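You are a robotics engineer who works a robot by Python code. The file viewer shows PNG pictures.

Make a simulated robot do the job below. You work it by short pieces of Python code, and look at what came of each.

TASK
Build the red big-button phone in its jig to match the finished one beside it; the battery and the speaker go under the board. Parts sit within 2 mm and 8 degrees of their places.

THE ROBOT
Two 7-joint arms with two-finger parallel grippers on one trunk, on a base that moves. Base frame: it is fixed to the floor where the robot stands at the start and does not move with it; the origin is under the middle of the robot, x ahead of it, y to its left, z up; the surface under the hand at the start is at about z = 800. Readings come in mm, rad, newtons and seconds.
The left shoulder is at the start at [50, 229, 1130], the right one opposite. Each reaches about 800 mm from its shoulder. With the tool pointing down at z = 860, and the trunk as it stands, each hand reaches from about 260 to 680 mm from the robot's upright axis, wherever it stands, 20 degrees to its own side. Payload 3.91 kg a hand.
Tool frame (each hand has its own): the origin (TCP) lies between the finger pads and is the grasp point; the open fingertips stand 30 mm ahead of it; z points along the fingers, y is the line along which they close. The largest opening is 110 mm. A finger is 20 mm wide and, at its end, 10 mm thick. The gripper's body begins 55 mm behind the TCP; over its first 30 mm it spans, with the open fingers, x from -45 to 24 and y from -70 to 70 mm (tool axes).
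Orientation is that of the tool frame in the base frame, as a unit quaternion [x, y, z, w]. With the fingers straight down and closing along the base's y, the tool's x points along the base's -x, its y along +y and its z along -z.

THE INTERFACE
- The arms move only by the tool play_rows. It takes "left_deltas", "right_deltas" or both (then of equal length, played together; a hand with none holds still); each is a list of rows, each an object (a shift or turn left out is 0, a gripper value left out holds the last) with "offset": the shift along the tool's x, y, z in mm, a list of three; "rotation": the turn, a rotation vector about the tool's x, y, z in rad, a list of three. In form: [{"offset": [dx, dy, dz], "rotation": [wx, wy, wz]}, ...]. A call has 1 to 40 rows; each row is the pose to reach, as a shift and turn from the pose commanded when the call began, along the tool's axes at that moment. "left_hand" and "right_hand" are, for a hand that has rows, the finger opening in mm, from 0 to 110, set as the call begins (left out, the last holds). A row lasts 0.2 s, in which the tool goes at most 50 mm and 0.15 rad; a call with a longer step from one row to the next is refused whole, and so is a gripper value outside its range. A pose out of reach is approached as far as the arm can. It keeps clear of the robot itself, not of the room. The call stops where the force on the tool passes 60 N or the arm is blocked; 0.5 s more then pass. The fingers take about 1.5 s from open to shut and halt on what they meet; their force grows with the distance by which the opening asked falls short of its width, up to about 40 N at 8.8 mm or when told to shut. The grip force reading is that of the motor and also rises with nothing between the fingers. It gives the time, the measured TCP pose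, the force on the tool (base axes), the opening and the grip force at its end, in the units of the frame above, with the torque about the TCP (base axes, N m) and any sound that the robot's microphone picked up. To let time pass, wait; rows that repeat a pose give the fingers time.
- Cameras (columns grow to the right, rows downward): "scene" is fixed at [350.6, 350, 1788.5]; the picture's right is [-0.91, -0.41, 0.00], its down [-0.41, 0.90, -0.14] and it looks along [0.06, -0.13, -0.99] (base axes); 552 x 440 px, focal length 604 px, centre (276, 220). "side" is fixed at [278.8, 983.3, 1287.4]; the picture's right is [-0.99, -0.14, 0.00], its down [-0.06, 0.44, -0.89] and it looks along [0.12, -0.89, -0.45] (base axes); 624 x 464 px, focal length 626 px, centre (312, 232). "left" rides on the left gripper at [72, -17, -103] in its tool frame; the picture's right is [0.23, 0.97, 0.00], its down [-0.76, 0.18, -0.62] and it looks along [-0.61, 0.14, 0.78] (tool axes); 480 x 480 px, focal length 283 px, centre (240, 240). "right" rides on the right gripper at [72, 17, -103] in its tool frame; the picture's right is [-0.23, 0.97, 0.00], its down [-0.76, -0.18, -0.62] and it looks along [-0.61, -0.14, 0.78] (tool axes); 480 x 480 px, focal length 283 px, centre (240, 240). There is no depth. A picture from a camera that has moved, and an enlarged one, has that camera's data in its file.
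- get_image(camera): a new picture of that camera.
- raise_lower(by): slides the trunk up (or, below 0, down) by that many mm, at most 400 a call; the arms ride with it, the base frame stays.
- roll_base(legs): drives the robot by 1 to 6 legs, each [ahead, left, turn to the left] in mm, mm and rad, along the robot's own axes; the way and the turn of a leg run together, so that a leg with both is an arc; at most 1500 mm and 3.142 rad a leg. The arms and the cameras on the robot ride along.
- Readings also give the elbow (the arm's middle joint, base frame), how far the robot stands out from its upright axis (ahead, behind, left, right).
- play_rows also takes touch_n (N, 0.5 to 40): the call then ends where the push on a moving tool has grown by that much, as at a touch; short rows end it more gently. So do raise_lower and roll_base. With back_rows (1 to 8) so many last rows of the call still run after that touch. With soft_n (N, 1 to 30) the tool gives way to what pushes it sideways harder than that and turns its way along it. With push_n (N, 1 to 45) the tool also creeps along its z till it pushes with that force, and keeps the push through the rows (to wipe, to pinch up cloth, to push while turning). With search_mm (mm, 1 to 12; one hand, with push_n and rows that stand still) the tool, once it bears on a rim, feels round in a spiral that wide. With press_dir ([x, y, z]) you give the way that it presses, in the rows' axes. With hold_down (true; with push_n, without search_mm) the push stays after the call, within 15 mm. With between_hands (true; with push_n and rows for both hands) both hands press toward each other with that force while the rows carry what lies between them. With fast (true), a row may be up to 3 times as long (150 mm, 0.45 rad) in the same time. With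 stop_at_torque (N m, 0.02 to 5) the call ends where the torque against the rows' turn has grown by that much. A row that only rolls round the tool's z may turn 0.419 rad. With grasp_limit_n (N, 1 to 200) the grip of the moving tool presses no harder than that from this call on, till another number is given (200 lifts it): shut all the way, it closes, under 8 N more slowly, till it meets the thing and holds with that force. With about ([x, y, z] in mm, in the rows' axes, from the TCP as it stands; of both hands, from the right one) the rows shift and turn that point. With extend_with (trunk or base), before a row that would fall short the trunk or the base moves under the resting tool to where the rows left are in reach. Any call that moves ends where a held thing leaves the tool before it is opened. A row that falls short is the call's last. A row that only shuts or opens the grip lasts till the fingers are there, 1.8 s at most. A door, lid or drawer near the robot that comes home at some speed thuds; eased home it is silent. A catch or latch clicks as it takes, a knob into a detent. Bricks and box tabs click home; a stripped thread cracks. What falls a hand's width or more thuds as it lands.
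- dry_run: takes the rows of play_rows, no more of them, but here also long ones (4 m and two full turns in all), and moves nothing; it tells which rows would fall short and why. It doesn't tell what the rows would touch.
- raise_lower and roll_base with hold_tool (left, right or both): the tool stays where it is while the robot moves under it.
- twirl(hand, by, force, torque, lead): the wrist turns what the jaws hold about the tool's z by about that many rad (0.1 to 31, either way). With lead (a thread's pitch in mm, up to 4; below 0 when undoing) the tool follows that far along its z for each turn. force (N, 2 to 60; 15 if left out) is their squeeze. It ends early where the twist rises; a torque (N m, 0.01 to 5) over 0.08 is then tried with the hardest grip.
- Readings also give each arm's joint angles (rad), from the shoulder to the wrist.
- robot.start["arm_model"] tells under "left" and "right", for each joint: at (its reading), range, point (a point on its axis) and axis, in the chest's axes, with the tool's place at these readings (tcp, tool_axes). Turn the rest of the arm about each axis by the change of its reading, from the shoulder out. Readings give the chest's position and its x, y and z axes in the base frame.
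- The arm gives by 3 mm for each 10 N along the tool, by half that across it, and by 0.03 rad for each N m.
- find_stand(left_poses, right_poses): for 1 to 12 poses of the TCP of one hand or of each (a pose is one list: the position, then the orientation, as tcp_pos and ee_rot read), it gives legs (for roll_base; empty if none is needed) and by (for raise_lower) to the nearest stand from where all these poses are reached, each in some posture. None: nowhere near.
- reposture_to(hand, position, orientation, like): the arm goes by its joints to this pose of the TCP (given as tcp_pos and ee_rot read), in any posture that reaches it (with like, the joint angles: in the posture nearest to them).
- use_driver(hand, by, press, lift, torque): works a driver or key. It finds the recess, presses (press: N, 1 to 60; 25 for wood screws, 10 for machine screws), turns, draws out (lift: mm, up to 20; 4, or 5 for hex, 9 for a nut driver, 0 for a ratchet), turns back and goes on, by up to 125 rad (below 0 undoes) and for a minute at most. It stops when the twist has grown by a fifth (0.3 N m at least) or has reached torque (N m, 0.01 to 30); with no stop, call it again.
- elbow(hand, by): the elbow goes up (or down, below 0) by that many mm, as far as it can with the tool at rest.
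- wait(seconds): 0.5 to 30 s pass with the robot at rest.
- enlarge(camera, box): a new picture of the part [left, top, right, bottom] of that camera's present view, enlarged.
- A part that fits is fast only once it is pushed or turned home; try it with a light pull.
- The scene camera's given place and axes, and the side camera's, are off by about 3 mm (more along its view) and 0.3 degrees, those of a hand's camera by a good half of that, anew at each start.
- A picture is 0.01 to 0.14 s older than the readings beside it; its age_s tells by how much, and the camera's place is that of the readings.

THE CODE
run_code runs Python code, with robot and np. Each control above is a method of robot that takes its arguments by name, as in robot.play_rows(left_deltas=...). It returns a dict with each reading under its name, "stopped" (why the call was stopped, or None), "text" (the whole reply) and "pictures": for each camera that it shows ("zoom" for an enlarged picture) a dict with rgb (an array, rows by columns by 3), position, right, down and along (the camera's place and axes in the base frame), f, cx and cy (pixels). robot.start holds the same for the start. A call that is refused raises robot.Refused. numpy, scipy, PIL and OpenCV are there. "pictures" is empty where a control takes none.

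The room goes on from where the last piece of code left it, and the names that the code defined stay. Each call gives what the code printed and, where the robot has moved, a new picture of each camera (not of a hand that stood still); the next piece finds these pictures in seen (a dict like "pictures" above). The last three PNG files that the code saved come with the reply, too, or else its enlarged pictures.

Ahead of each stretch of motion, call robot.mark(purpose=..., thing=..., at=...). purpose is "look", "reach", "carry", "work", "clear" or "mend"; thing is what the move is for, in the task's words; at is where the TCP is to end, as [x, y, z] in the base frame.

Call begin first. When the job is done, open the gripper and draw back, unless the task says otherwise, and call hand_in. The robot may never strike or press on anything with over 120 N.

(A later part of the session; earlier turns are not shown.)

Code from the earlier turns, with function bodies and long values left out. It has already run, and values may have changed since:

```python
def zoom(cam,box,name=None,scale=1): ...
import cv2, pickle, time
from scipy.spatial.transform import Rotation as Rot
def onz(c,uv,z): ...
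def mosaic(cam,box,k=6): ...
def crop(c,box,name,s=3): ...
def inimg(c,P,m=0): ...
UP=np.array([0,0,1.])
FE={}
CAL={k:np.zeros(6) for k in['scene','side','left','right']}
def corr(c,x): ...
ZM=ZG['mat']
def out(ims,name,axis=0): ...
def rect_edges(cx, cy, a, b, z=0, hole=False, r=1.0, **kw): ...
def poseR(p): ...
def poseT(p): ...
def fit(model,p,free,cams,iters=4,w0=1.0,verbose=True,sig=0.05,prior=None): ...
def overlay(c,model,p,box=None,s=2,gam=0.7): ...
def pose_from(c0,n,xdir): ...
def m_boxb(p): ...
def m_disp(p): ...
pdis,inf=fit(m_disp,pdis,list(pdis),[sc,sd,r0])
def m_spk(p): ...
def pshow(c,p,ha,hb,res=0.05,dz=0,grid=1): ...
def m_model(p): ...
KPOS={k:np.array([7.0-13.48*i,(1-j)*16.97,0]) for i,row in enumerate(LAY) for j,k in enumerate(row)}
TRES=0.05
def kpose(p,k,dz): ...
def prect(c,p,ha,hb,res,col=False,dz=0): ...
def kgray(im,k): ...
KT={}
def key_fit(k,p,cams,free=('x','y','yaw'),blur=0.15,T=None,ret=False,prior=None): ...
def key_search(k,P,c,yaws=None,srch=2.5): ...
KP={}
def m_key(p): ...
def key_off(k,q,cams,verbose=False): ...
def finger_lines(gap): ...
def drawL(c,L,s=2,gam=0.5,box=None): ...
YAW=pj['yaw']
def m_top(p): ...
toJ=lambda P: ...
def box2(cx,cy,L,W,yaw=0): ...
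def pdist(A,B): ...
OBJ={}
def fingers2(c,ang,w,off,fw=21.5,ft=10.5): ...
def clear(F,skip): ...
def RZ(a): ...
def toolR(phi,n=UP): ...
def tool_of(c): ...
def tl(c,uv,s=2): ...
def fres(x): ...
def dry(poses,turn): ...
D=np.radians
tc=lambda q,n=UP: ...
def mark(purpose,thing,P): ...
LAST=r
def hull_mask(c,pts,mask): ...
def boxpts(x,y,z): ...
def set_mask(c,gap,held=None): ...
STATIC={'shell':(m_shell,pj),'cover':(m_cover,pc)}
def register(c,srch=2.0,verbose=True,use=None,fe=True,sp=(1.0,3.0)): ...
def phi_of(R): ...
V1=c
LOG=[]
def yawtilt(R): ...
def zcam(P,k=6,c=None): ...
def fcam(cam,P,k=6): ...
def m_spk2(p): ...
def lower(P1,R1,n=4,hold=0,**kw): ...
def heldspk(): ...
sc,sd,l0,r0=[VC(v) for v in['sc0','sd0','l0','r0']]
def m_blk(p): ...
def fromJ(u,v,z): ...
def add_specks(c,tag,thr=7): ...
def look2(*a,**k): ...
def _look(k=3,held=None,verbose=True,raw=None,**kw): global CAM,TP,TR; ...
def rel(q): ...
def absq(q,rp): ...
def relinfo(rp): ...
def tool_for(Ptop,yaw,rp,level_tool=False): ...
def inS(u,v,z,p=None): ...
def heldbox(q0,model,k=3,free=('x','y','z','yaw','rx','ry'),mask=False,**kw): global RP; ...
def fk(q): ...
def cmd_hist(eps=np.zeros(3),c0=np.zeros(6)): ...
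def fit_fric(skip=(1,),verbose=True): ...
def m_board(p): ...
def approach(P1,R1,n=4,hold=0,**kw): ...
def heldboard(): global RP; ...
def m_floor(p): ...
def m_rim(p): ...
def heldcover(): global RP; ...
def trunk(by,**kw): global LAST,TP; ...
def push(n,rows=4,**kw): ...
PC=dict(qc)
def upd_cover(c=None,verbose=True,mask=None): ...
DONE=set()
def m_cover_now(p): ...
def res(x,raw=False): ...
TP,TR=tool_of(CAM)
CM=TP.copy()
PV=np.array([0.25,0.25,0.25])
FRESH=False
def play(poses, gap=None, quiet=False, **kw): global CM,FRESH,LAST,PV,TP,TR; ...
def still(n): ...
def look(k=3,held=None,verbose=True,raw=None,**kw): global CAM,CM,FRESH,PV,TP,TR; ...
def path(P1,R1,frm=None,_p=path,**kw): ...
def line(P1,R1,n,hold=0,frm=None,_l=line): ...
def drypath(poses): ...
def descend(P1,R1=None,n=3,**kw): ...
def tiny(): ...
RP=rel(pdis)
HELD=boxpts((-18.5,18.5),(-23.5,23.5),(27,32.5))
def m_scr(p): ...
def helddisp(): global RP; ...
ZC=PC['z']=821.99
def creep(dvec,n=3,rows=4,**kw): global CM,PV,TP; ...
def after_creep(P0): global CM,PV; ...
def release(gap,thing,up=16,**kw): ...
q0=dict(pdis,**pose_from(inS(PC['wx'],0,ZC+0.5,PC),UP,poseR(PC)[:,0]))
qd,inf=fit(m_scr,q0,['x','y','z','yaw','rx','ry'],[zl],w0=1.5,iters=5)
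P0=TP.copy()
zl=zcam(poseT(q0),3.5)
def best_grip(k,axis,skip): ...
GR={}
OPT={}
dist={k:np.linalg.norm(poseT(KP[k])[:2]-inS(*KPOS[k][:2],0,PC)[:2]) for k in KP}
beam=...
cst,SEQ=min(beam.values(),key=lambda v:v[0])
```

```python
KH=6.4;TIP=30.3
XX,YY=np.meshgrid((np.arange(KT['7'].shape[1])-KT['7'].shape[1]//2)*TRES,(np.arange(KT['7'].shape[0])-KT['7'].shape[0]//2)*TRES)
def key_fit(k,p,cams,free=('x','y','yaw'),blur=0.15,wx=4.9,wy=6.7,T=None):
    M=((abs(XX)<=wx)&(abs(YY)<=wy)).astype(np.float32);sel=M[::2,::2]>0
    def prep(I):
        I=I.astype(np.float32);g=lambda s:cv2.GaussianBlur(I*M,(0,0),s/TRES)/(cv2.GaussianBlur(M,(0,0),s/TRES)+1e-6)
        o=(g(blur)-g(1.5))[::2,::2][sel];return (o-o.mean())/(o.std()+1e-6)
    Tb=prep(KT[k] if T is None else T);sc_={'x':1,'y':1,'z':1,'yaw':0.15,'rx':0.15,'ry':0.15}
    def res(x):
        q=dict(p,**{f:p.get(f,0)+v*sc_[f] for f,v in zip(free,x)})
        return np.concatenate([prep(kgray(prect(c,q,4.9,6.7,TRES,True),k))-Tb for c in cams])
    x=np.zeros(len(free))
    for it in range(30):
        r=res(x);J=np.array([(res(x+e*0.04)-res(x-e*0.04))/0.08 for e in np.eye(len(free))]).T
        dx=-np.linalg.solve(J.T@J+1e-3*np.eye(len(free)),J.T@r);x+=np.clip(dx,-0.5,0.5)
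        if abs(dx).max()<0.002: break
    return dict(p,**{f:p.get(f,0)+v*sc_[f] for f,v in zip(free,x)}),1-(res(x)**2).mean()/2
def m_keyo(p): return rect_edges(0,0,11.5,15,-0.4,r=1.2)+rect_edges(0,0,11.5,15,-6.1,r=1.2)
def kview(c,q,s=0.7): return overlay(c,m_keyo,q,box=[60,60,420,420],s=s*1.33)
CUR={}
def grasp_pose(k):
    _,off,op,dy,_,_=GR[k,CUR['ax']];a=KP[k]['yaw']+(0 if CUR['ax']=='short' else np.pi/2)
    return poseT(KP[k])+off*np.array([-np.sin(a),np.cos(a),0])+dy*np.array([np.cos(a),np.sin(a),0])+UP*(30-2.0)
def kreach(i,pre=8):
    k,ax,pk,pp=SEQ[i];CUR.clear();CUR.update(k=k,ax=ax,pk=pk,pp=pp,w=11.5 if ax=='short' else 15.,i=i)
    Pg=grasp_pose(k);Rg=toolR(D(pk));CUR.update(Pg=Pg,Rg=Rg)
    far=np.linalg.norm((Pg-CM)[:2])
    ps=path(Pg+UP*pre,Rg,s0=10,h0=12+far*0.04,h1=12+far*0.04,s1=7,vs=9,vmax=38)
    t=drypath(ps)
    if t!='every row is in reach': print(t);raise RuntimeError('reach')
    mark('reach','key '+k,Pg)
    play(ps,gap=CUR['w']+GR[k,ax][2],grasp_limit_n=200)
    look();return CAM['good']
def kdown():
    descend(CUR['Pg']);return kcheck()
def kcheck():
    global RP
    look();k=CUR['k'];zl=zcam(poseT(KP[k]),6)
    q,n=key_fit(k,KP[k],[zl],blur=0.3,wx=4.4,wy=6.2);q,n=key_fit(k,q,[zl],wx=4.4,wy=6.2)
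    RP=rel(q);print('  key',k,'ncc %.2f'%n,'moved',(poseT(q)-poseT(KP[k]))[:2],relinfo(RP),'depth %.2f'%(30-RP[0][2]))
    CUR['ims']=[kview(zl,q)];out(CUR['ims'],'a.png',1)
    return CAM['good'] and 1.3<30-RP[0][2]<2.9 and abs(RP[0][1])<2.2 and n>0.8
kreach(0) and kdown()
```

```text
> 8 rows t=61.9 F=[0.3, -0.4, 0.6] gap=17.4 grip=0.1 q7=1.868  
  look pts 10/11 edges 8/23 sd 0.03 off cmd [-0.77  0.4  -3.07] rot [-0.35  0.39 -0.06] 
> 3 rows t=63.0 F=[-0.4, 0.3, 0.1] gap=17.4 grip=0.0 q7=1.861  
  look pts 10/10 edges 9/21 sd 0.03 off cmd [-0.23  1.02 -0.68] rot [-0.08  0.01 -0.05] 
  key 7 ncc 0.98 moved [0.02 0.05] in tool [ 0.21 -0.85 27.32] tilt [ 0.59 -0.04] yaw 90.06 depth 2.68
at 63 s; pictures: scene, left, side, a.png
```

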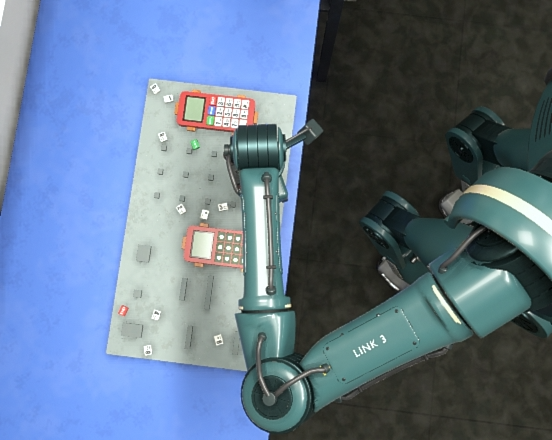

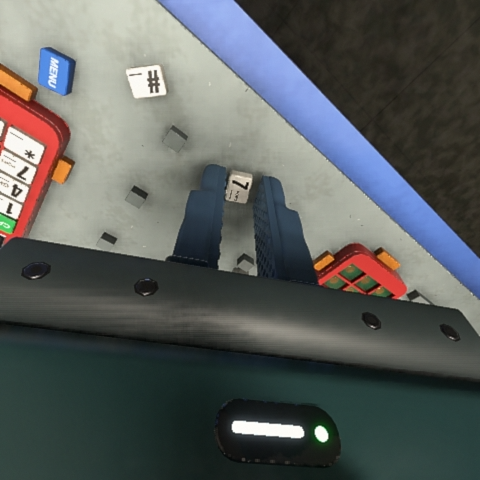

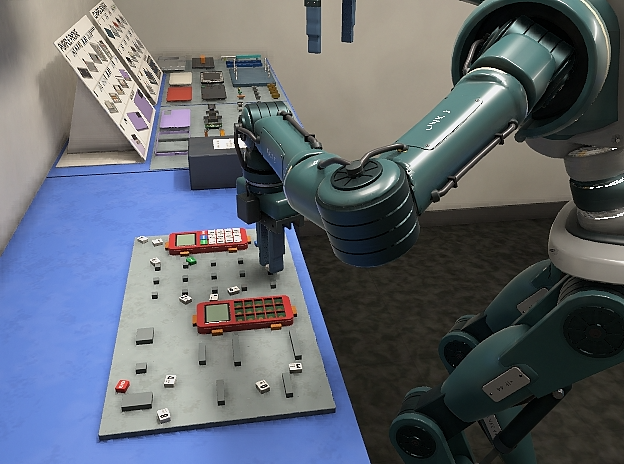

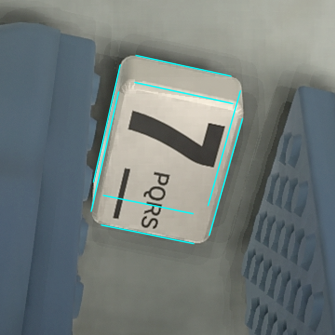

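```python
_play=play
def play(poses,gap=None,**kw):
    global PV
    d=np.linalg.norm(poses[-1][0]-CM);r=_play(poses,gap,**kw);PV=PV+(0.0035*d)**2;return r
def after_creep(P0):
    global CM,PV
    F=max(0,LAST['left_force'][2]);CM=CM+(TP-P0)-UP*0.33*F;PV=PV+0.05+np.array([0.002,0.002,0.02])*F*F
def heldkey(verbose=True,onmat=False):
    global RP
    k=CUR['k'];zl=zcam(TP+TR@RP[0],6);wx,wy=(3.9,6.2) if CUR['ax']=='short' else (4.4,5.6)
    q=absq(KP[k],RP)
    q,n=key_fit(k,q,[zl],blur=0.3,wx=wx,wy=wy);q,n=key_fit(k,q,[zl],wx=wx,wy=wy)
    RP=rel(q);CUR['ncc']=n;CUR['zl']=zl
    s=f'  key {k} ncc {n:.2f} '+relinfo(RP)
    if not onmat:
        e=poseR(PC).T@(poseT(q)-poseT(PC))-KPOS[k]-[0.03,0,KH];CUR['e']=e
        s+=f' | off hole {e} yaw {np.degrees((q["yaw"]-PC["yaw"]+np.pi)%(2*np.pi)-np.pi):.2f} tips {TP[2]-TIP-ZC:.2f}'
    if verbose: print(s)
    CUR['ims'].append(kview(zl,q));out(CUR['ims'][-4:],'a.png',1);return q
def kgrip():
    global RP,HELD
    k=CUR['k'];FE['k'+k]['gone']=True
    play(still(2),gap=CUR['w']-2.7,grasp_limit_n=8)
    x=RP[0][0];hx=7.5 if CUR['ax']=='short' else 5.75
    HELD=boxpts((x-hx-1,x+hx+1),(-8.5,8.5),(26,35.5))
    q=absq(KP[k],(RP[0]*[1,0,1],RP[1]));look(held=HELD,verbose=False);RP=rel(q)
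    heldkey(onmat=True)
    return CUR['ncc']>0.8 and abs(LAST['left_finger_gap']-CUR['w']+0.6)<1.0 and abs(RP[0][1])<0.4
def kcarry(hover=4.0):
    k=CUR['k'];Rl=toolR(D(CUR['pp'])+PC['yaw']-D(17.5))
    tl_=Rl@RP[1][:,2];Rl=Rot.from_rotvec(np.cross(tl_,UP)*0.5).as_matrix()@Rl
    P1=inS(KPOS[k][0]+0.03,KPOS[k][1],ZC+KH+hover,PC)-Rl@RP[0]
    far=np.linalg.norm((P1-CM)[:2])
    ps=path(P1,Rl,s0=12,h0=14+far*0.04,h1=10+far*0.04,s1=7,vs=9,vmax=38)
    t=drypath(ps)
    if t!='every row is in reach': print(t);raise RuntimeError('reach')
    mark('carry','key '+k,P1-UP*(hover+1.5))
    play(ps)
    look(held=HELD);upd_cover();CUR['q']=heldkey()
    return CUR['ncc']>0.8 and CAM['good']
kgrip() and kcarry()
```

```text
> 2 rows t=64.2 F=[0.2, -0.2, 0.1] gap=11.0 grip=8.1 q7=1.861  
  key 7 ncc 0.96 in tool [-0.28 -0.08 27.07] tilt [ 0.6  -0.04] yaw 89.82
> 20 rows t=68.7 F=[-0.2, -0.4, -0.5] gap=11.0 grip=8.7 q7=-0.433  
  look pts 9/9 edges 14/18 sd 0.04 off cmd [-1.12 -1.39  0.87] rot [ 0.19 -0.51  0.29] 
cover [0.27 0.47] 0.04 23 22
  key 7 ncc 0.87 in tool [-0.27 -0.02 27.07] tilt [ 0.6  -0.04] yaw 89.50 | off hole [-1.12 -1.27  4.87] yaw 0.81 tips 8.04
at 69 s; pictures: scene, left, side, a.png
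```

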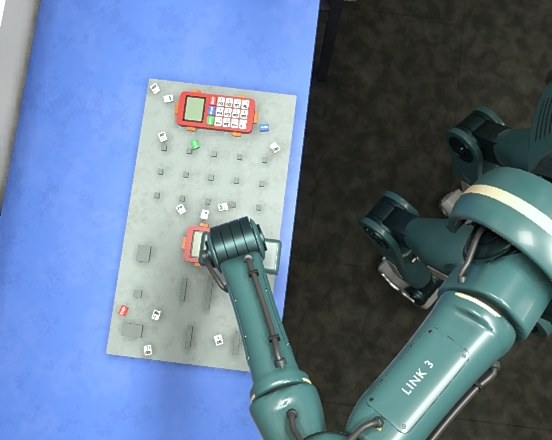

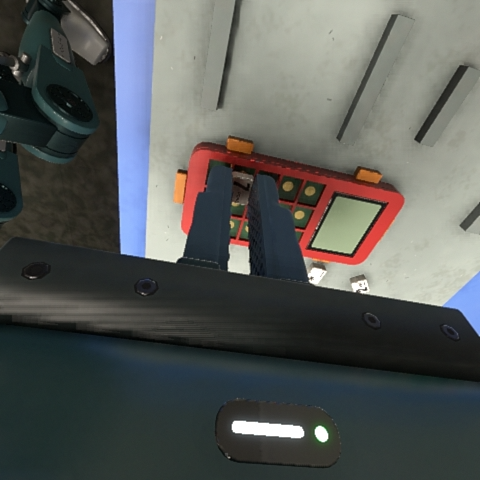

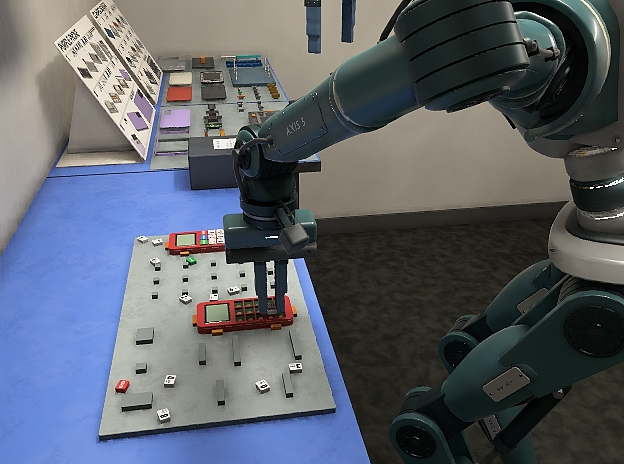

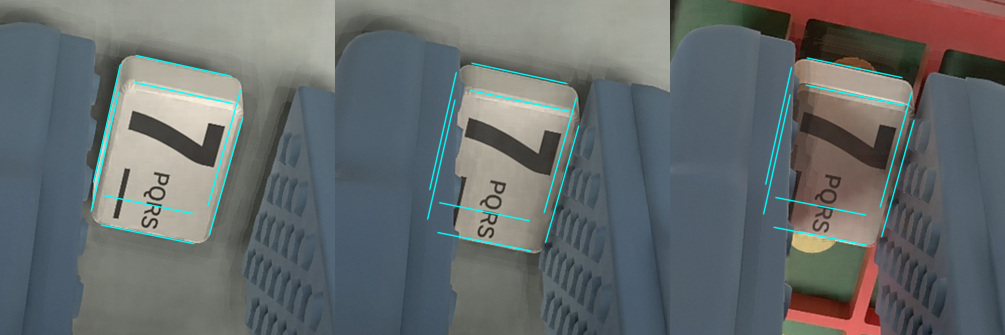

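```python
def key_fit(k,p,cams,free=('x','y','yaw'),blur=0.15,wx=4.9,wy=6.7,T=None,M=None):
    M0=((abs(XX)<=wx)&(abs(YY)<=wy));M=(M0 if M is None else M0&M).astype(np.float32);sel=M[::2,::2]>0
    def prep(I):
        I=I.astype(np.float32);g=lambda s:cv2.GaussianBlur(I*M,(0,0),s/TRES)/(cv2.GaussianBlur(M,(0,0),s/TRES)+1e-6)
        o=(g(blur)/(g(1.5)+5))[::2,::2][sel];return (o-o.mean())/(o.std()+1e-6)
    T=KT[k] if T is None else T;T=(T-T.min())/(T.max()-T.min())*170+50
    Tb=prep(T);sc_={'x':1,'y':1,'z':1,'yaw':0.15,'rx':0.15,'ry':0.15}
    def res(x):
        q=dict(p,**{f:p.get(f,0)+v*sc_[f] for f,v in zip(free,x)})
        return np.concatenate([prep(kgray(prect(c,q,4.9,6.7,TRES,True),k))-Tb for c in cams])
    x=np.zeros(len(free))
    for it in range(30):
        r=res(x);J=np.array([(res(x+e*0.04)-res(x-e*0.04))/0.08 for e in np.eye(len(free))]).T
        dx=-np.linalg.solve(J.T@J+1e-3*np.eye(len(free)),J.T@r);x+=np.clip(dx,-0.5,0.5)
        if abs(dx).max()<0.002: break
    return dict(p,**{f:p.get(f,0)+v*sc_[f] for f,v in zip(free,x)}),1-(res(x)**2).mean()/2
def heldkey(verbose=True,onmat=False):
    global RP
    k=CUR['k'];zl=zcam(TP+TR@RP[0],6);w=CUR['w']
    yt=RP[1][1,0]*XX+RP[1][1,1]*YY;M=(yt>-(w/2-3.0))&(yt<w/2-1.0)
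    q=absq(KP[k],RP)
    q,n=key_fit(k,q,[zl],blur=0.3,wx=4.7,wy=6.5,M=M);q,n=key_fit(k,q,[zl],wx=4.7,wy=6.5,M=M)
    RP=rel(q);CUR['ncc']=n;CUR['zl']=zl
    s=f'  key {k} ncc {n:.2f} '+relinfo(RP)
    if not onmat:
        e=poseR(PC).T@(poseT(q)-poseT(PC))-KPOS[k]-[0.03,0,KH];CUR['e']=e
        s+=f' | off hole {e} yaw {np.degrees((q["yaw"]-PC["yaw"]+np.pi)%(2*np.pi)-np.pi):.2f} tips {TP[2]-TIP-ZC:.2f}'
    if verbose: print(s)
    CUR['ims'].append(kview(zl,q));out(CUR['ims'][-3:],'a.png',1);return q
CUR['q']=heldkey()
def kcreep(n=3,rows=5,sink=0.5):
    P0=TP.copy();e=CUR['e'];dv=-poseR(PC)@np.array([e[0],e[1],max(e[2],0)+sink])
    creep(dv,n,rows)
    look(held=HELD,verbose=False);after_creep(P0);print('  want',dv,'went',TP-P0);upd_cover();CUR['q']=heldkey()
kcreep()
```

```text
key 7 ncc 0.91 in tool [-0.28 -0.03 27.07] tilt [ 0.6  -0.04] yaw 89.77 | off hole [-1.13 -1.29  4.87] yaw 0.54 tips 8.04
> 5 rows t=70.0 F=[-0.4, 0.4, -0.5] gap=11.0 grip=9.0 q7=-0.438  
  want [ 0.69  1.57 -5.37] went [ 1.47  1.95 -4.45]
cover [0.28 0.46] 0.07 20 19
  key 7 ncc 0.92 in tool [-0.28 -0.02 27.07] tilt [ 0.6  -0.04] yaw 89.80 | off hole [0.87 0.16 0.42] yaw 0.52 tips 3.58
at 70 s; pictures: scene, left, side, a.png
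```

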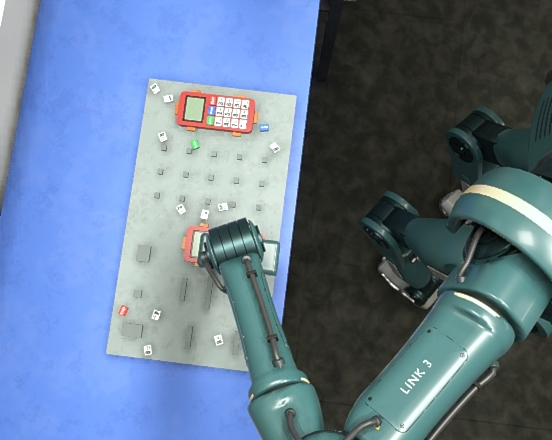

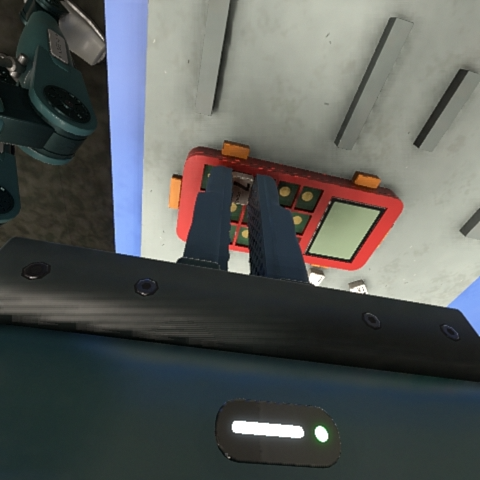

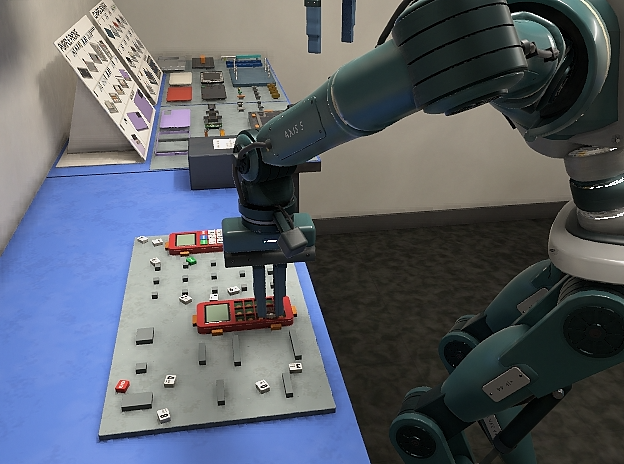

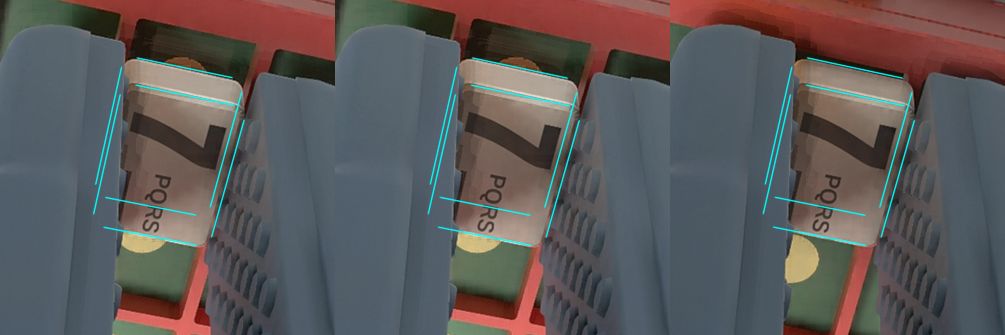

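```python
CM=TP-np.array([0.33,0.12,0]);PV=np.array([0.1,0.1,0.25])
def hole_tcp(zb):
    k=CUR['k'];return inS(KPOS[k][0]+0.03,KPOS[k][1],ZC+KH+zb,PC)-TR@RP[0]
def kseen():
    global FRESH,CM,PV
    cz,pz=CM[2],PV[2]
    look(held=HELD,verbose=False);o=TP-CM;upd_cover(verbose=False);CUR['q']=heldkey()
    CM[2],PV[2]=cz,pz
    return CUR['e'][2]<-0.55
def kinsert(zb=-1.4,n=4):
    descend(hole_tcp(zb),n=n);return kseen()
print(kinsert(n=3))
```

```text
> 3 rows t=70.9 F=[0.0, 0.0, -0.4] gap=11.0 grip=8.4 q7=-0.435  
  key 7 ncc 0.92 in tool [-0.28 -0.03 27.07] tilt [ 0.6  -0.04] yaw 89.81 | off hole [ 0.24  0.1  -1.69] yaw 0.53 tips 1.48
True
at 71 s; pictures: scene, side, a.png
```

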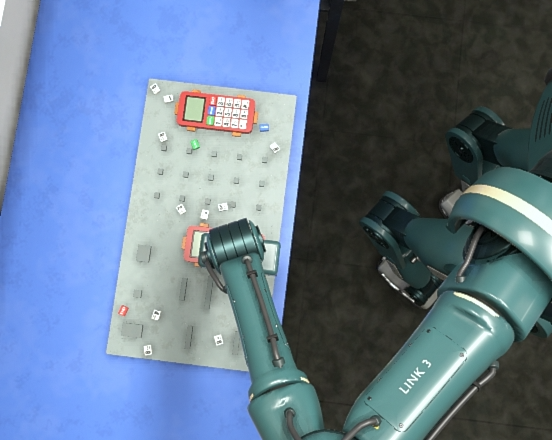

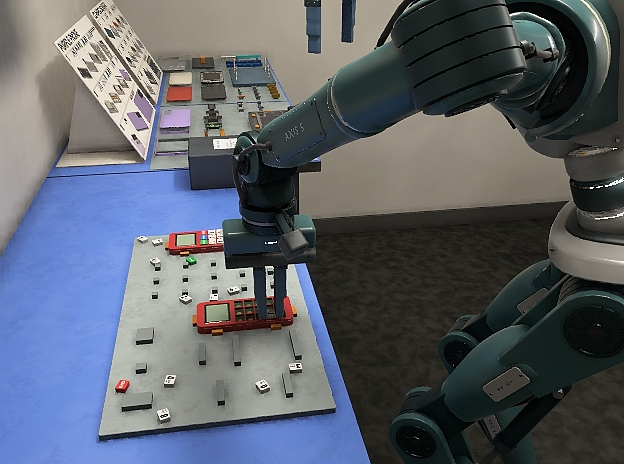

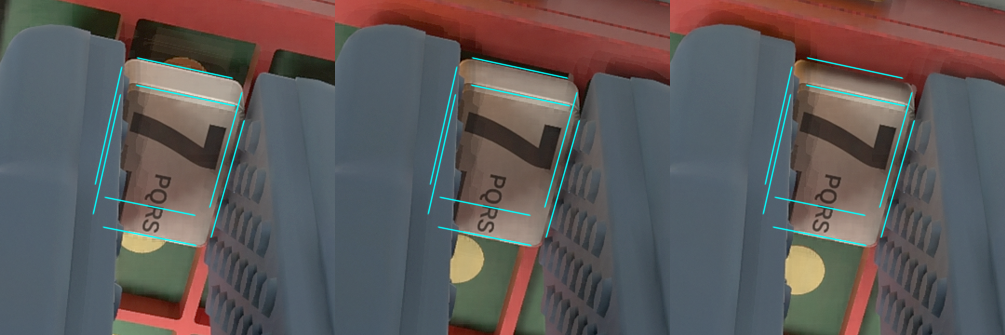

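```python
def kseat(k,cams,z0=3.0,M=None):
    q=dict(PC,rx=0,ry=0,**dict(zip('xyz',inS(KPOS[k][0]+0.03,KPOS[k][1],ZC+z0,PC))))
    q,n=key_fit(k,q,cams,free=('x','y','z','yaw'),blur=0.4,wx=4.6,wy=6.4,M=M);q,n=key_fit(k,q,cams,free=('x','y','z','yaw'),blur=0.2,wx=4.6,wy=6.4,M=M)
    e=poseR(PC).T@(poseT(q)-poseT(PC))-KPOS[k]-[0.03,0,0]
    return q,n,e
def krelease():
    k=CUR['k'];P1=inS(KPOS[k][0]+0.03,KPOS[k][1],ZC+TIP+6.3,PC)
    off=np.linalg.norm((P1-CM)[:2]);Pu=np.array([CM[0],CM[1],P1[2]])
    mark('clear','key '+k,P1)
    rows=still(1)+([(CM+(Pu-CM)*0.6,TR),(P1,TR)] if off<1.5 else [(CM+(Pu-CM)*0.7,TR),(Pu+(P1-Pu)*0.5,TR),(P1,TR)])
    play(rows,gap=CUR['w']+4.0)
    DONE.add(k);look(verbose=False);upd_cover(verbose=False)
    zl=zcam(inS(*KPOS[k][:2],ZC+3,PC),6);R=TR.T@poseR(PC);yt=R[1,0]*XX+R[1,1]*YY
    q,n,e=kseat(k,[zl],M=yt>-(CUR['w']/2-2.0));CUR['seat']=e
    print(f'  released {k}: ncc {n:.2f} in hole {e} yaw {np.degrees(q["yaw"]-PC["yaw"]):.1f} tips {TP[2]-TIP-ZC:.2f}')
    CUR['ims'].append(kview(zl,q));out(CUR['ims'][-3:],'a.png',1)
    return n>0.75 and abs(e[:2]).max()<1.0 and e[2]<4.8
krelease()
zs=fcam('side',inS(*KPOS['7'][:2],ZC+3,PC));q,n,e=kseat('7',[zs,zcam(inS(*KPOS['7'][:2],ZC+3,PC),6)]);print(n,e)
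out([CUR['ims'][-1],cv2.resize(zs['img'][160:300,242:382],(335,335))],'a.png',1)
```

```text
> 3 rows t=72.3 F=[0.7, -0.2, -1.2] gap=16.0 grip=0.3 q7=-0.442  
  released 7: ncc 0.96 in hole [0.09 0.29 4.25] yaw 0.4 tips 6.19
0.94296587 [ 0.19 -0.01  3.64]
at 72 s; pictures: scene, left, side, a.png
```

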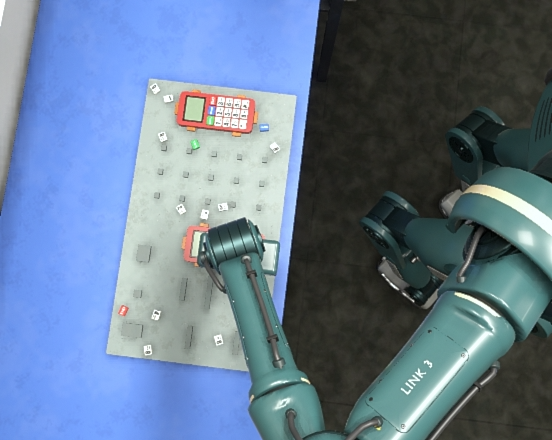

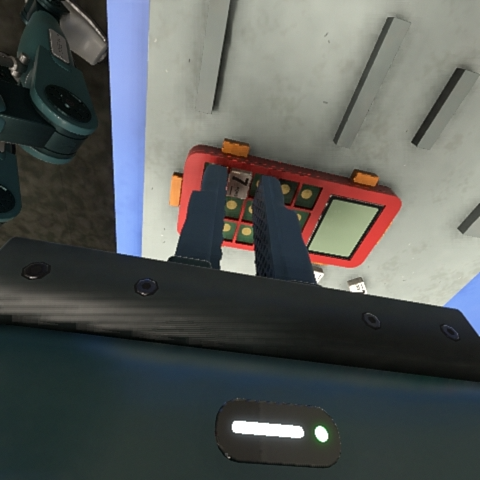

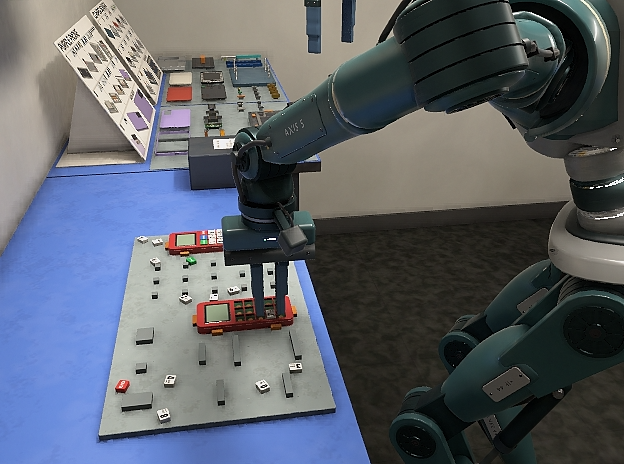

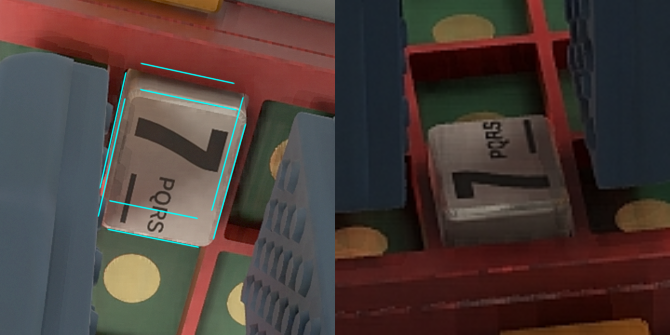

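```python
def kpress(n=9,rows=5):
    k=CUR['k'];mark('work','key '+k,inS(*KPOS[k][:2],ZC+TIP+2.4,PC));P0=TP.copy()
    r=play(still(rows),gap=2,push_n=n,grasp_limit_n=200)
    look(verbose=False);after_creep(P0);upd_cover(verbose=False)
    print(f'  pressed {k}: tips {TP[2]-TIP-ZC:.2f}');return 'snap' in r['text']
print(kpress());tiny()
```

```text
> 5 rows t=73.9 F=[-0.1, 0.6, 9.3] gap=0.0 grip=31.0 q7=-0.435  
  pressed 7: tips 3.08
False
at 74 s; pictures: scene, left, side, a.png
```

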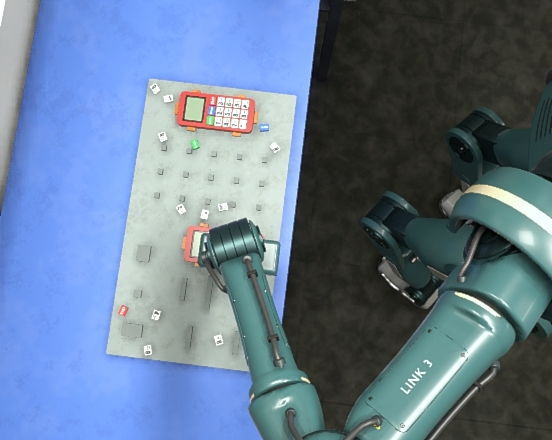

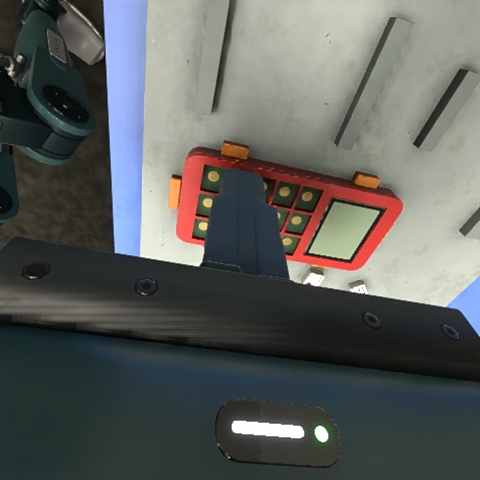

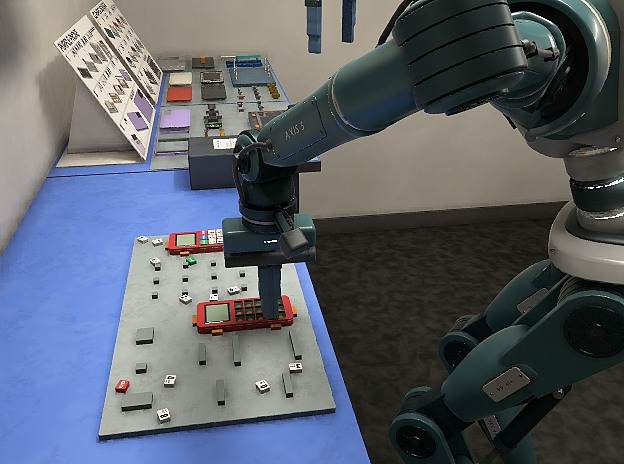

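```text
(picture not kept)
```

```python
P0=TP.copy();F0=LAST['left_force'][2]
r=play(still(4),push_n=14)
look(verbose=False);CM=CM+UP*0.33*F0;after_creep(P0);print('tips',TP[2]-TIP-ZC)
zs=fcam('side',inS(*KPOS['7'][:2],ZC+3,PC));crop(zs,[222,160,402,300],'a.png',3)
```

```text
> 4 rows t=74.9 F=[-3.9, 1.0, 16.4] gap=0.0 grip=31.4 q7=-0.436  ['heard: snap']
tips 2.160889886750624
at 75 s; pictures: scene, side, a.png
```

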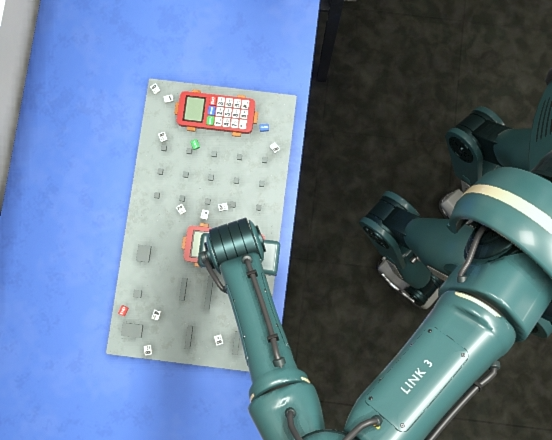

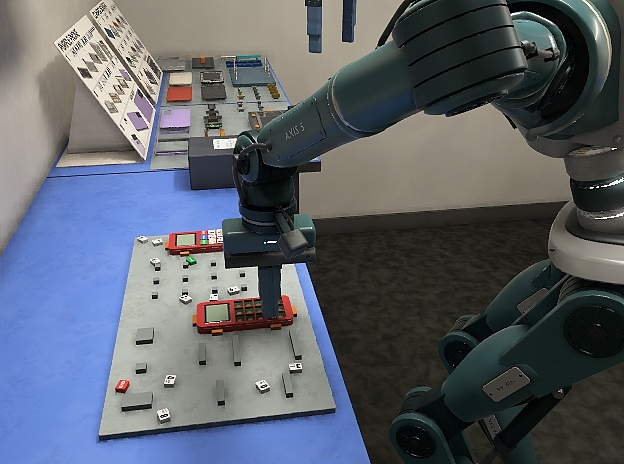

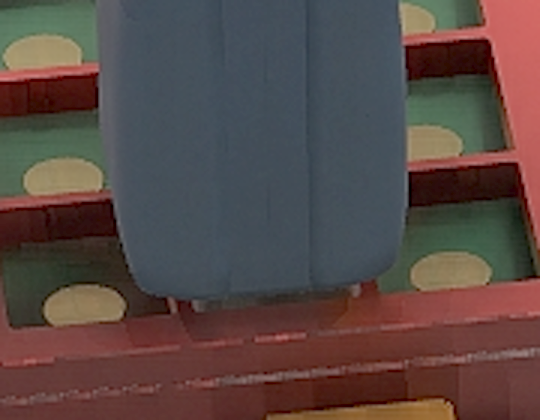

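```python
TIP=30.15
def next_gap():
    i=CUR['i']
    if i+1<len(SEQ):
        k,ax,_,_=SEQ[i+1];g=(11.5 if ax=='short' else 15)+GR[k,ax][2]
        if g>=CUR['w']+4: return g
    return CUR['w']+5.5
def krelease():
    k=CUR['k'];g=next_gap();sh=g/2+0.7+3.6;Pk=inS(KPOS[k][0]+0.03,KPOS[k][1],ZC+TIP+6.0,PC);yv=TR[:,1]*[1,1,0];yv/=np.linalg.norm(yv)
    def under(s):
        c=(poseR(PC).T@(Pk+2*s*sh*yv-poseT(PC)))[:2];a=np.arctan2(*(poseR(PC).T@yv)[[1,0]]);f=box2(c[0],c[1],11,21,a)
        return sum(pdist(f,box2(*KPOS[j][:2],11.5,15))<0.5 for j in DONE)
    s=min((1,-1),key=under);P1=Pk+s*sh*yv;Pu=np.array([CM[0],CM[1],P1[2]+0.8])
    mark('clear','key '+k,P1)
    play(still(1)+[(CM+(Pu-CM)*0.75,TR),(Pu+(P1-Pu)*0.12,TR),(Pu+(P1-Pu)*0.7,TR),(P1,TR)],gap=g)
    DONE.add(k);look(verbose=False)
    return abs(TP[2]-P1[2])<2
def kpress(n=14,rows=6):
    k=CUR['k'];mark('work','key '+k,CM-UP*3.6);P0=TP.copy()
    r=play(still(rows),push_n=n)
    look(verbose=False);after_creep(P0);upd_cover(verbose=False)
    print(f'  pressed {k}: tips {TP[2]-TIP-ZC:.2f}');return 'snap' in r['text']
def kreach(i,pre=8.5,s0=12):
    k,ax,pk,pp=SEQ[i];CUR.clear();CUR.update(k=k,ax=ax,pk=pk,pp=pp,w=11.5 if ax=='short' else 15.,i=i,ims=[])
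    Pg=grasp_pose(k);Rg=toolR(D(pk));CUR.update(Pg=Pg,Rg=Rg)
    far=np.linalg.norm((Pg-CM)[:2])
    ps=path(Pg+UP*pre,Rg,s0=s0,h0=12+far*0.04,h1=12+far*0.04,s1=7,vs=9,vmax=38)
    t=drypath(ps)
    if t!='every row is in reach': print(t);raise RuntimeError('reach')
    mark('reach','key '+k,Pg);g=CUR['w']+GR[k,ax][2]
    play(ps,gap=None if abs(g-LAST['left_finger_gap'])<1.2 else g,grasp_limit_n=200)
    look();return CAM['good']
P1=CM+UP*14;mark('clear','key 7',P1);play(line(P1,TR,2))
ok=kreach(1,s0=0) and kdown() and kgrip() and kcarry() and kinsert()
print(ok)
```

```text
> 2 rows t=75.7 F=[0.1, -0.1, -0.4] gap=0.0 grip=30.8 q7=-0.443  ['heard: pop']
> 9 rows t=77.7 F=[0.4, -0.7, 0.3] gap=17.2 grip=0.0 q7=-1.468  
  look pts 3/3 edges 9/9 sd 0.21 off cmd [ 0.34  0.98 -1.4 ] rot [-0.22  0.15 -0.33] POOR [-2.64  0.15  0.81  0.35  0.12 -0.36]
False
at 78 s; pictures: scene, left, side, 650_zoom.png, 651_zoom.png, 652_zoom.png
```

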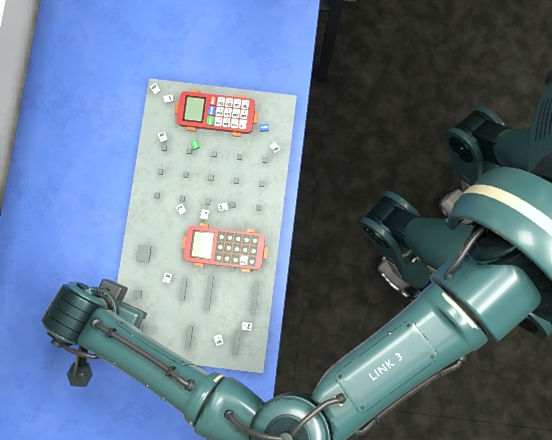

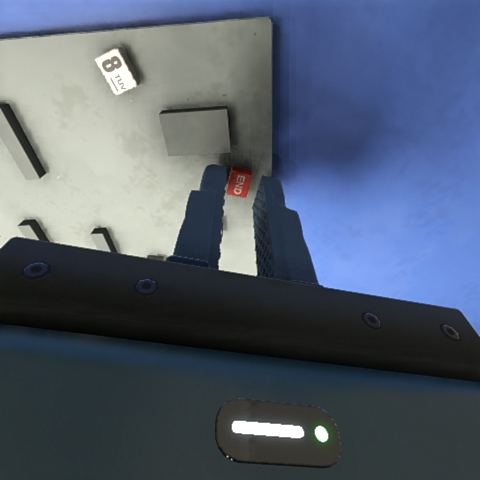

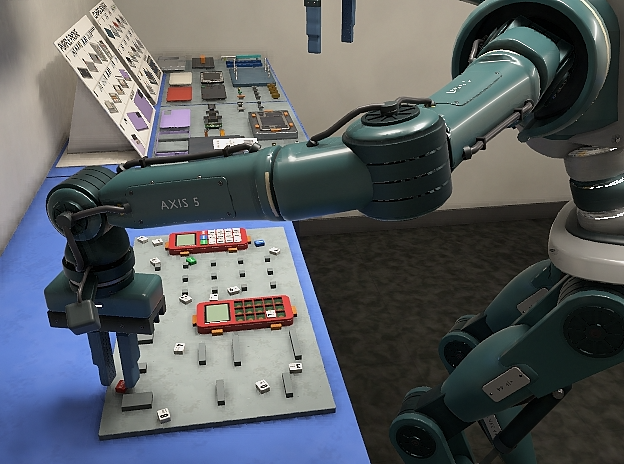

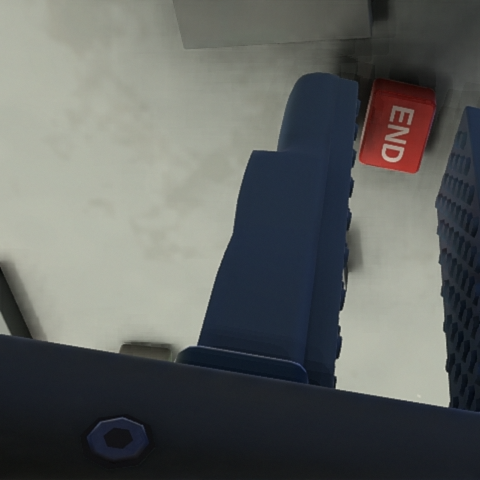

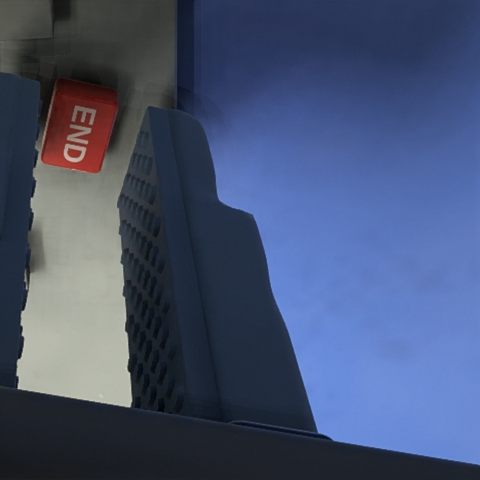

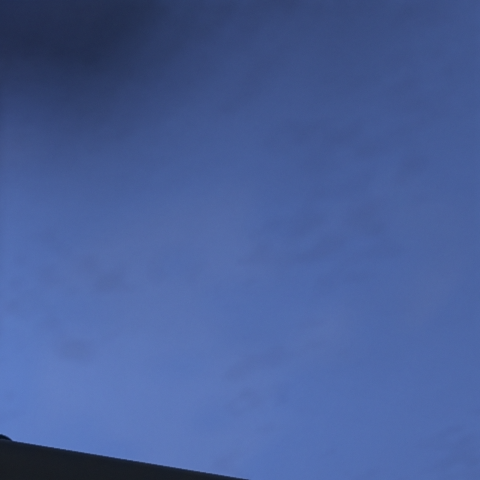

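```python
zs=fcam('side',inS(0,0,ZC,PC),5);zc=fcam('scene',inS(0,0,ZC,PC),6)
q,inf=fit(m_cover_now,PC,['x','y','z','yaw','rx','ry'],[zs,zc]);PC.update(x=q['x'],y=q['y'],yaw=q['yaw'])
zs7=fcam('side',inS(*KPOS['7'][:2],ZC+3,PC));q,n,e=kseat('7',[zs7,zc]);print('7',n,e,np.degrees(q['yaw']-PC['yaw']))
q0=dict(pdis,**pose_from(inS(PC['wx'],0,ZC,PC),UP,poseR(PC)[:,0]))
qd,inf=fit(m_scr,q0,['x','y','z','yaw','rx','ry'],[zs,zc],w0=1.5,iters=5);print('display in cover',poseR(PC).T@(poseT(qd)-poseT(PC)))
out(zs['img'][100:400],'a.png')
p=zoom('scene',[105,235,215,325],'b.png');p=zoom('side',[95,310,235,430],'c.png')
print(LOG[-2]['r']['text']); 
```

```text
{'x': 461.44, 'y': 301.53, 'z': 821.98, 'yaw': 17.51, 'L': 125.38, 'W': 57.45, 'wx': 35.97, 'wL': 34.67, 'wW': 44.66, 'k0': 7.03, 'pu': 13.48, 'pv': 16.97, 'hL': 12.13, 'hW': 15.6, 'rx': 0.01, 'ry': 0.02} n 184 inl 170 med 0.019 [(92, 78), (92, 92)]
7 0.982392 [-0.36  0.05  2.3 ] 0.5057659723946282
{'x': 495.49, 'y': 312.32, 'z': 821.79, 'yaw': 17.74, 'rx': 0.06, 'ry': 0.07, 'L': 32.79, 'W': 42.88, 'gL': 28.59, 'gW': 38.78, 'gx': -0.03, 'gy': 0.04} n 40 inl 40 med 0.026 [(20, 20), (20, 20)]
display in cover [35.72  0.04 -0.2 ]
clock: 75.7
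left_tcp_pos: [424.8, 306.2, 861.4]
left_ee_rot: [0.589, 0.808, 0.003, 0.0]
left_force: [0.1, -0.1, -0.4]
left_torque: [-0.03, 0.01, 0.02]
left_finger_gap: 0.0
left_gripper_force: 30.8
left_joint angles: [0.346, 1.852, -0.822, 2.157, 1.536, -1.044, -0.443]
left_elbow: [230.8, 479.1, 1202.6]
right_tcp_pos: [397.0, -125.6, 1119.3]
right_ee_rot: [0.189, 0.982, 0.0, 0.0]
right_force: [0.4, 0.0, 0.5]
right_torque: [0.01, 0.02, -0.02]
right_finger_gap: 109.9
right_gripper_force: 0.2
right_joint angles: [1.763, 0.101, -1.23, 1.454, -1.41, 1.946, -1.724]
right_elbow: [239.1, -356.1, 1197.3]
left joints allow a turn about the tool's z of: [2.443, -3.316]
trunk travel left (down, up): [-351.0, 152.0]
robot x, y, heading: [2.0, -1.4, -0.375]
stands out: [461.0, 295.0, 595.0, 305.0]
chest position: [0.1, -0.6, 1130.8]
chest axes: [[0.9295, -0.3689, 0.0], [0.3689, 0.9295, 0.0], [0.0, 0.0, 1.0]]
heard: pop
at 78 s; pictures: a.png, b.png, c.png
```

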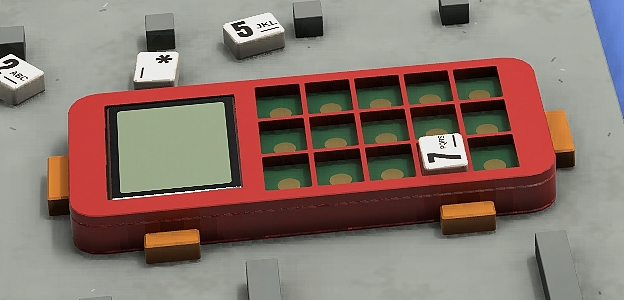

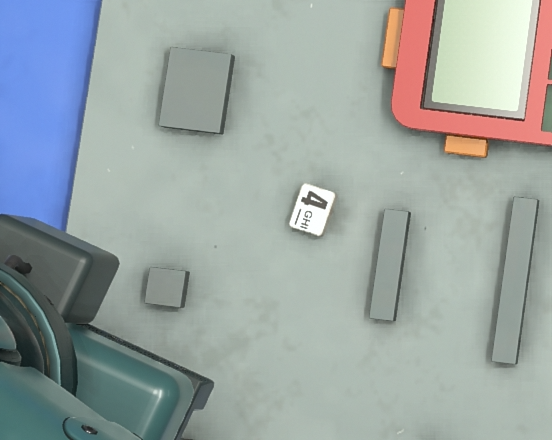

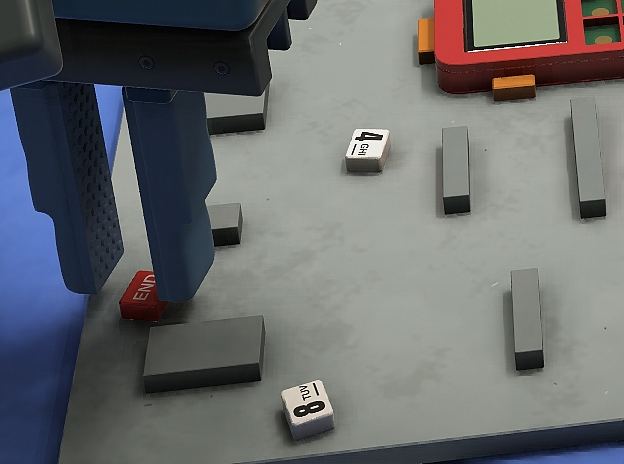

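```python
SC1=mosaic('scene',[100,140,305,372]);SD1=mosaic('side',[92,260,342,445])
sc1,sd1=corr(SC1,CAL['scene']),corr(SD1,CAL['side'])
P=onz(sc1,np.array([(167.2-100)*6,(277.5-140)*6]),ZM+6.37);s_,q=key_search('4',P,sc1,srch=4)
q,n=key_fit('4',q,[sc1,sd1],free=('x','y','z','yaw'),blur=0.3);q,n=key_fit('4',q,[sc1,sd1],free=('x','y','z','yaw'))
print(n,poseT(q)-poseT(KP['4']),np.degrees(q['yaw']-KP['4']['yaw']),toJ(poseT(q)));KP['4']=dict(q,z=KP['4']['z']);FE['k4']['gone']=True
for k in KP:
    if k in DONE or not inimg(sc1,poseT(KP[k]),30): continue
    q,n=key_fit(k,KP[k],[sc1]);print(k,round(n,2),(poseT(q)-poseT(KP[k]))[:2],end='; ')
print()
for nm,(u,v,L_,W_) in dict(rC=(-57.5,74,7.7,53.7),rD=(15.5,74,7.7,53.7),rE=(57,74,7.7,35.7),b2=(129,90,11.7,11.7),b3=(129,25,20,26),p01=(121.6,-111.6,7.7,8.7),p02=(121.6,-71.7,7.7,8.7),p21=(37.75,-111.6,7.7,8.7),p41=(-46.1,-111.6,7.7,8.7)).items():
    P=fromJ(u,v,ZM+7);q=dict(x=P[0],y=P[1],z=P[2],yaw=YAW,L=L_,W=W_)
    if nm[0]!='p': q,inf=fit(lambda p:rect_edges(0,0,p['L'],p['W'],0,r=2.5,nsub=2,mode='max'),q,['x','y','L','W'],[sc1],verbose=False,w0=3,iters=5)
    q,inf=fit(m_blk,q,['x','y','z','L','W'],[sc1,sd1],verbose=False,w0=0.8)
    print(nm,toJ(poseT(q))[:2],round(q['z']-ZM,2),round(q['L'],2),round(q['W'],2),inf['n'],inf['inl'])
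    if inf['inl']>=11 and abs(q['z']-ZM-7)<0.3:
        STATIC[nm]=(m_blk,q);c_=toJ(poseT(q));OBJ[{'rC':'railC','rD':'railD','rE':'railE','b2':'blk2'}.get(nm,nm)]=box2(c_[0],c_[1],q['L']+0.3,q['W']+0.3)
def m_mat(p): return rect_edges(0,0,p['L'],p['W'],0,r=4,nsub=24)
P=fromJ(39,-39,ZM);q=dict(x=P[0],y=P[1],z=ZM,yaw=YAW,L=249.5,W=455)
q,inf=fit(m_mat,q,['x','y','yaw','L','W'],[sc,sd,l0,r0,V1],w0=2.0,iters=6);STATIC['mat']=(m_mat,q)
P=toJ(poseT(KP['4']));OBJ['key4']=box2(P[0],P[1],11.5,15,KP['4']['yaw']-YAW);OBJ.pop('key7')
for ax in('short','long'): GR['4',ax]=best_grip('4',ax,['key4']);print(ax,np.array(GR['4',ax]))
look(raw=CAM['raw']);tiny()
```

```text
0.97232544 [  9.32 -60.29   0.01] -0.37068030700229676 [85.15 59.18 -2.59]
END 0.07 [ 0.4  -0.39]; 2 0.99 [ 0.03 -0.04]; 3 0.99 [ 0.03 -0.05]; 4 0.99 [ 0. -0.]; 5 0.99 [ 0.04 -0.05]; 8 0.12 [-1.28  0.51]; * 0.99 [ 0.03 -0.05]; 0 0.99 [ 0.02 -0.04]; # 0.99 [ 0.03 -0.04]; 
rC [-57.4   74.01] 6.75 7.68 53.48 16 13
rD [15.94 73.97] 6.74 7.76 53.48 16 12
rE [57.37 73.96] 6.75 7.73 35.53 16 14
b2 [128.76  89.9 ] 6.82 11.74 11.58 14 12
b3 [128.73  25.02] 6.8 20.13 25.96 12 10
too few edges
Traceback (most recent call last):
  File "code83", line 15, in <module>
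    print(nm,toJ(poseT(q))[:2],round(q['z']-ZM,2),round(q['L'],2),round(q['W'],2),inf['n'],inf['inl'])
                                                                                  ~~~^^^^^
TypeError: 'NoneType' object is not subscriptable
at 78 s; pictures: 677_zoom.png, 678_zoom.png, 679_zoom.png
```

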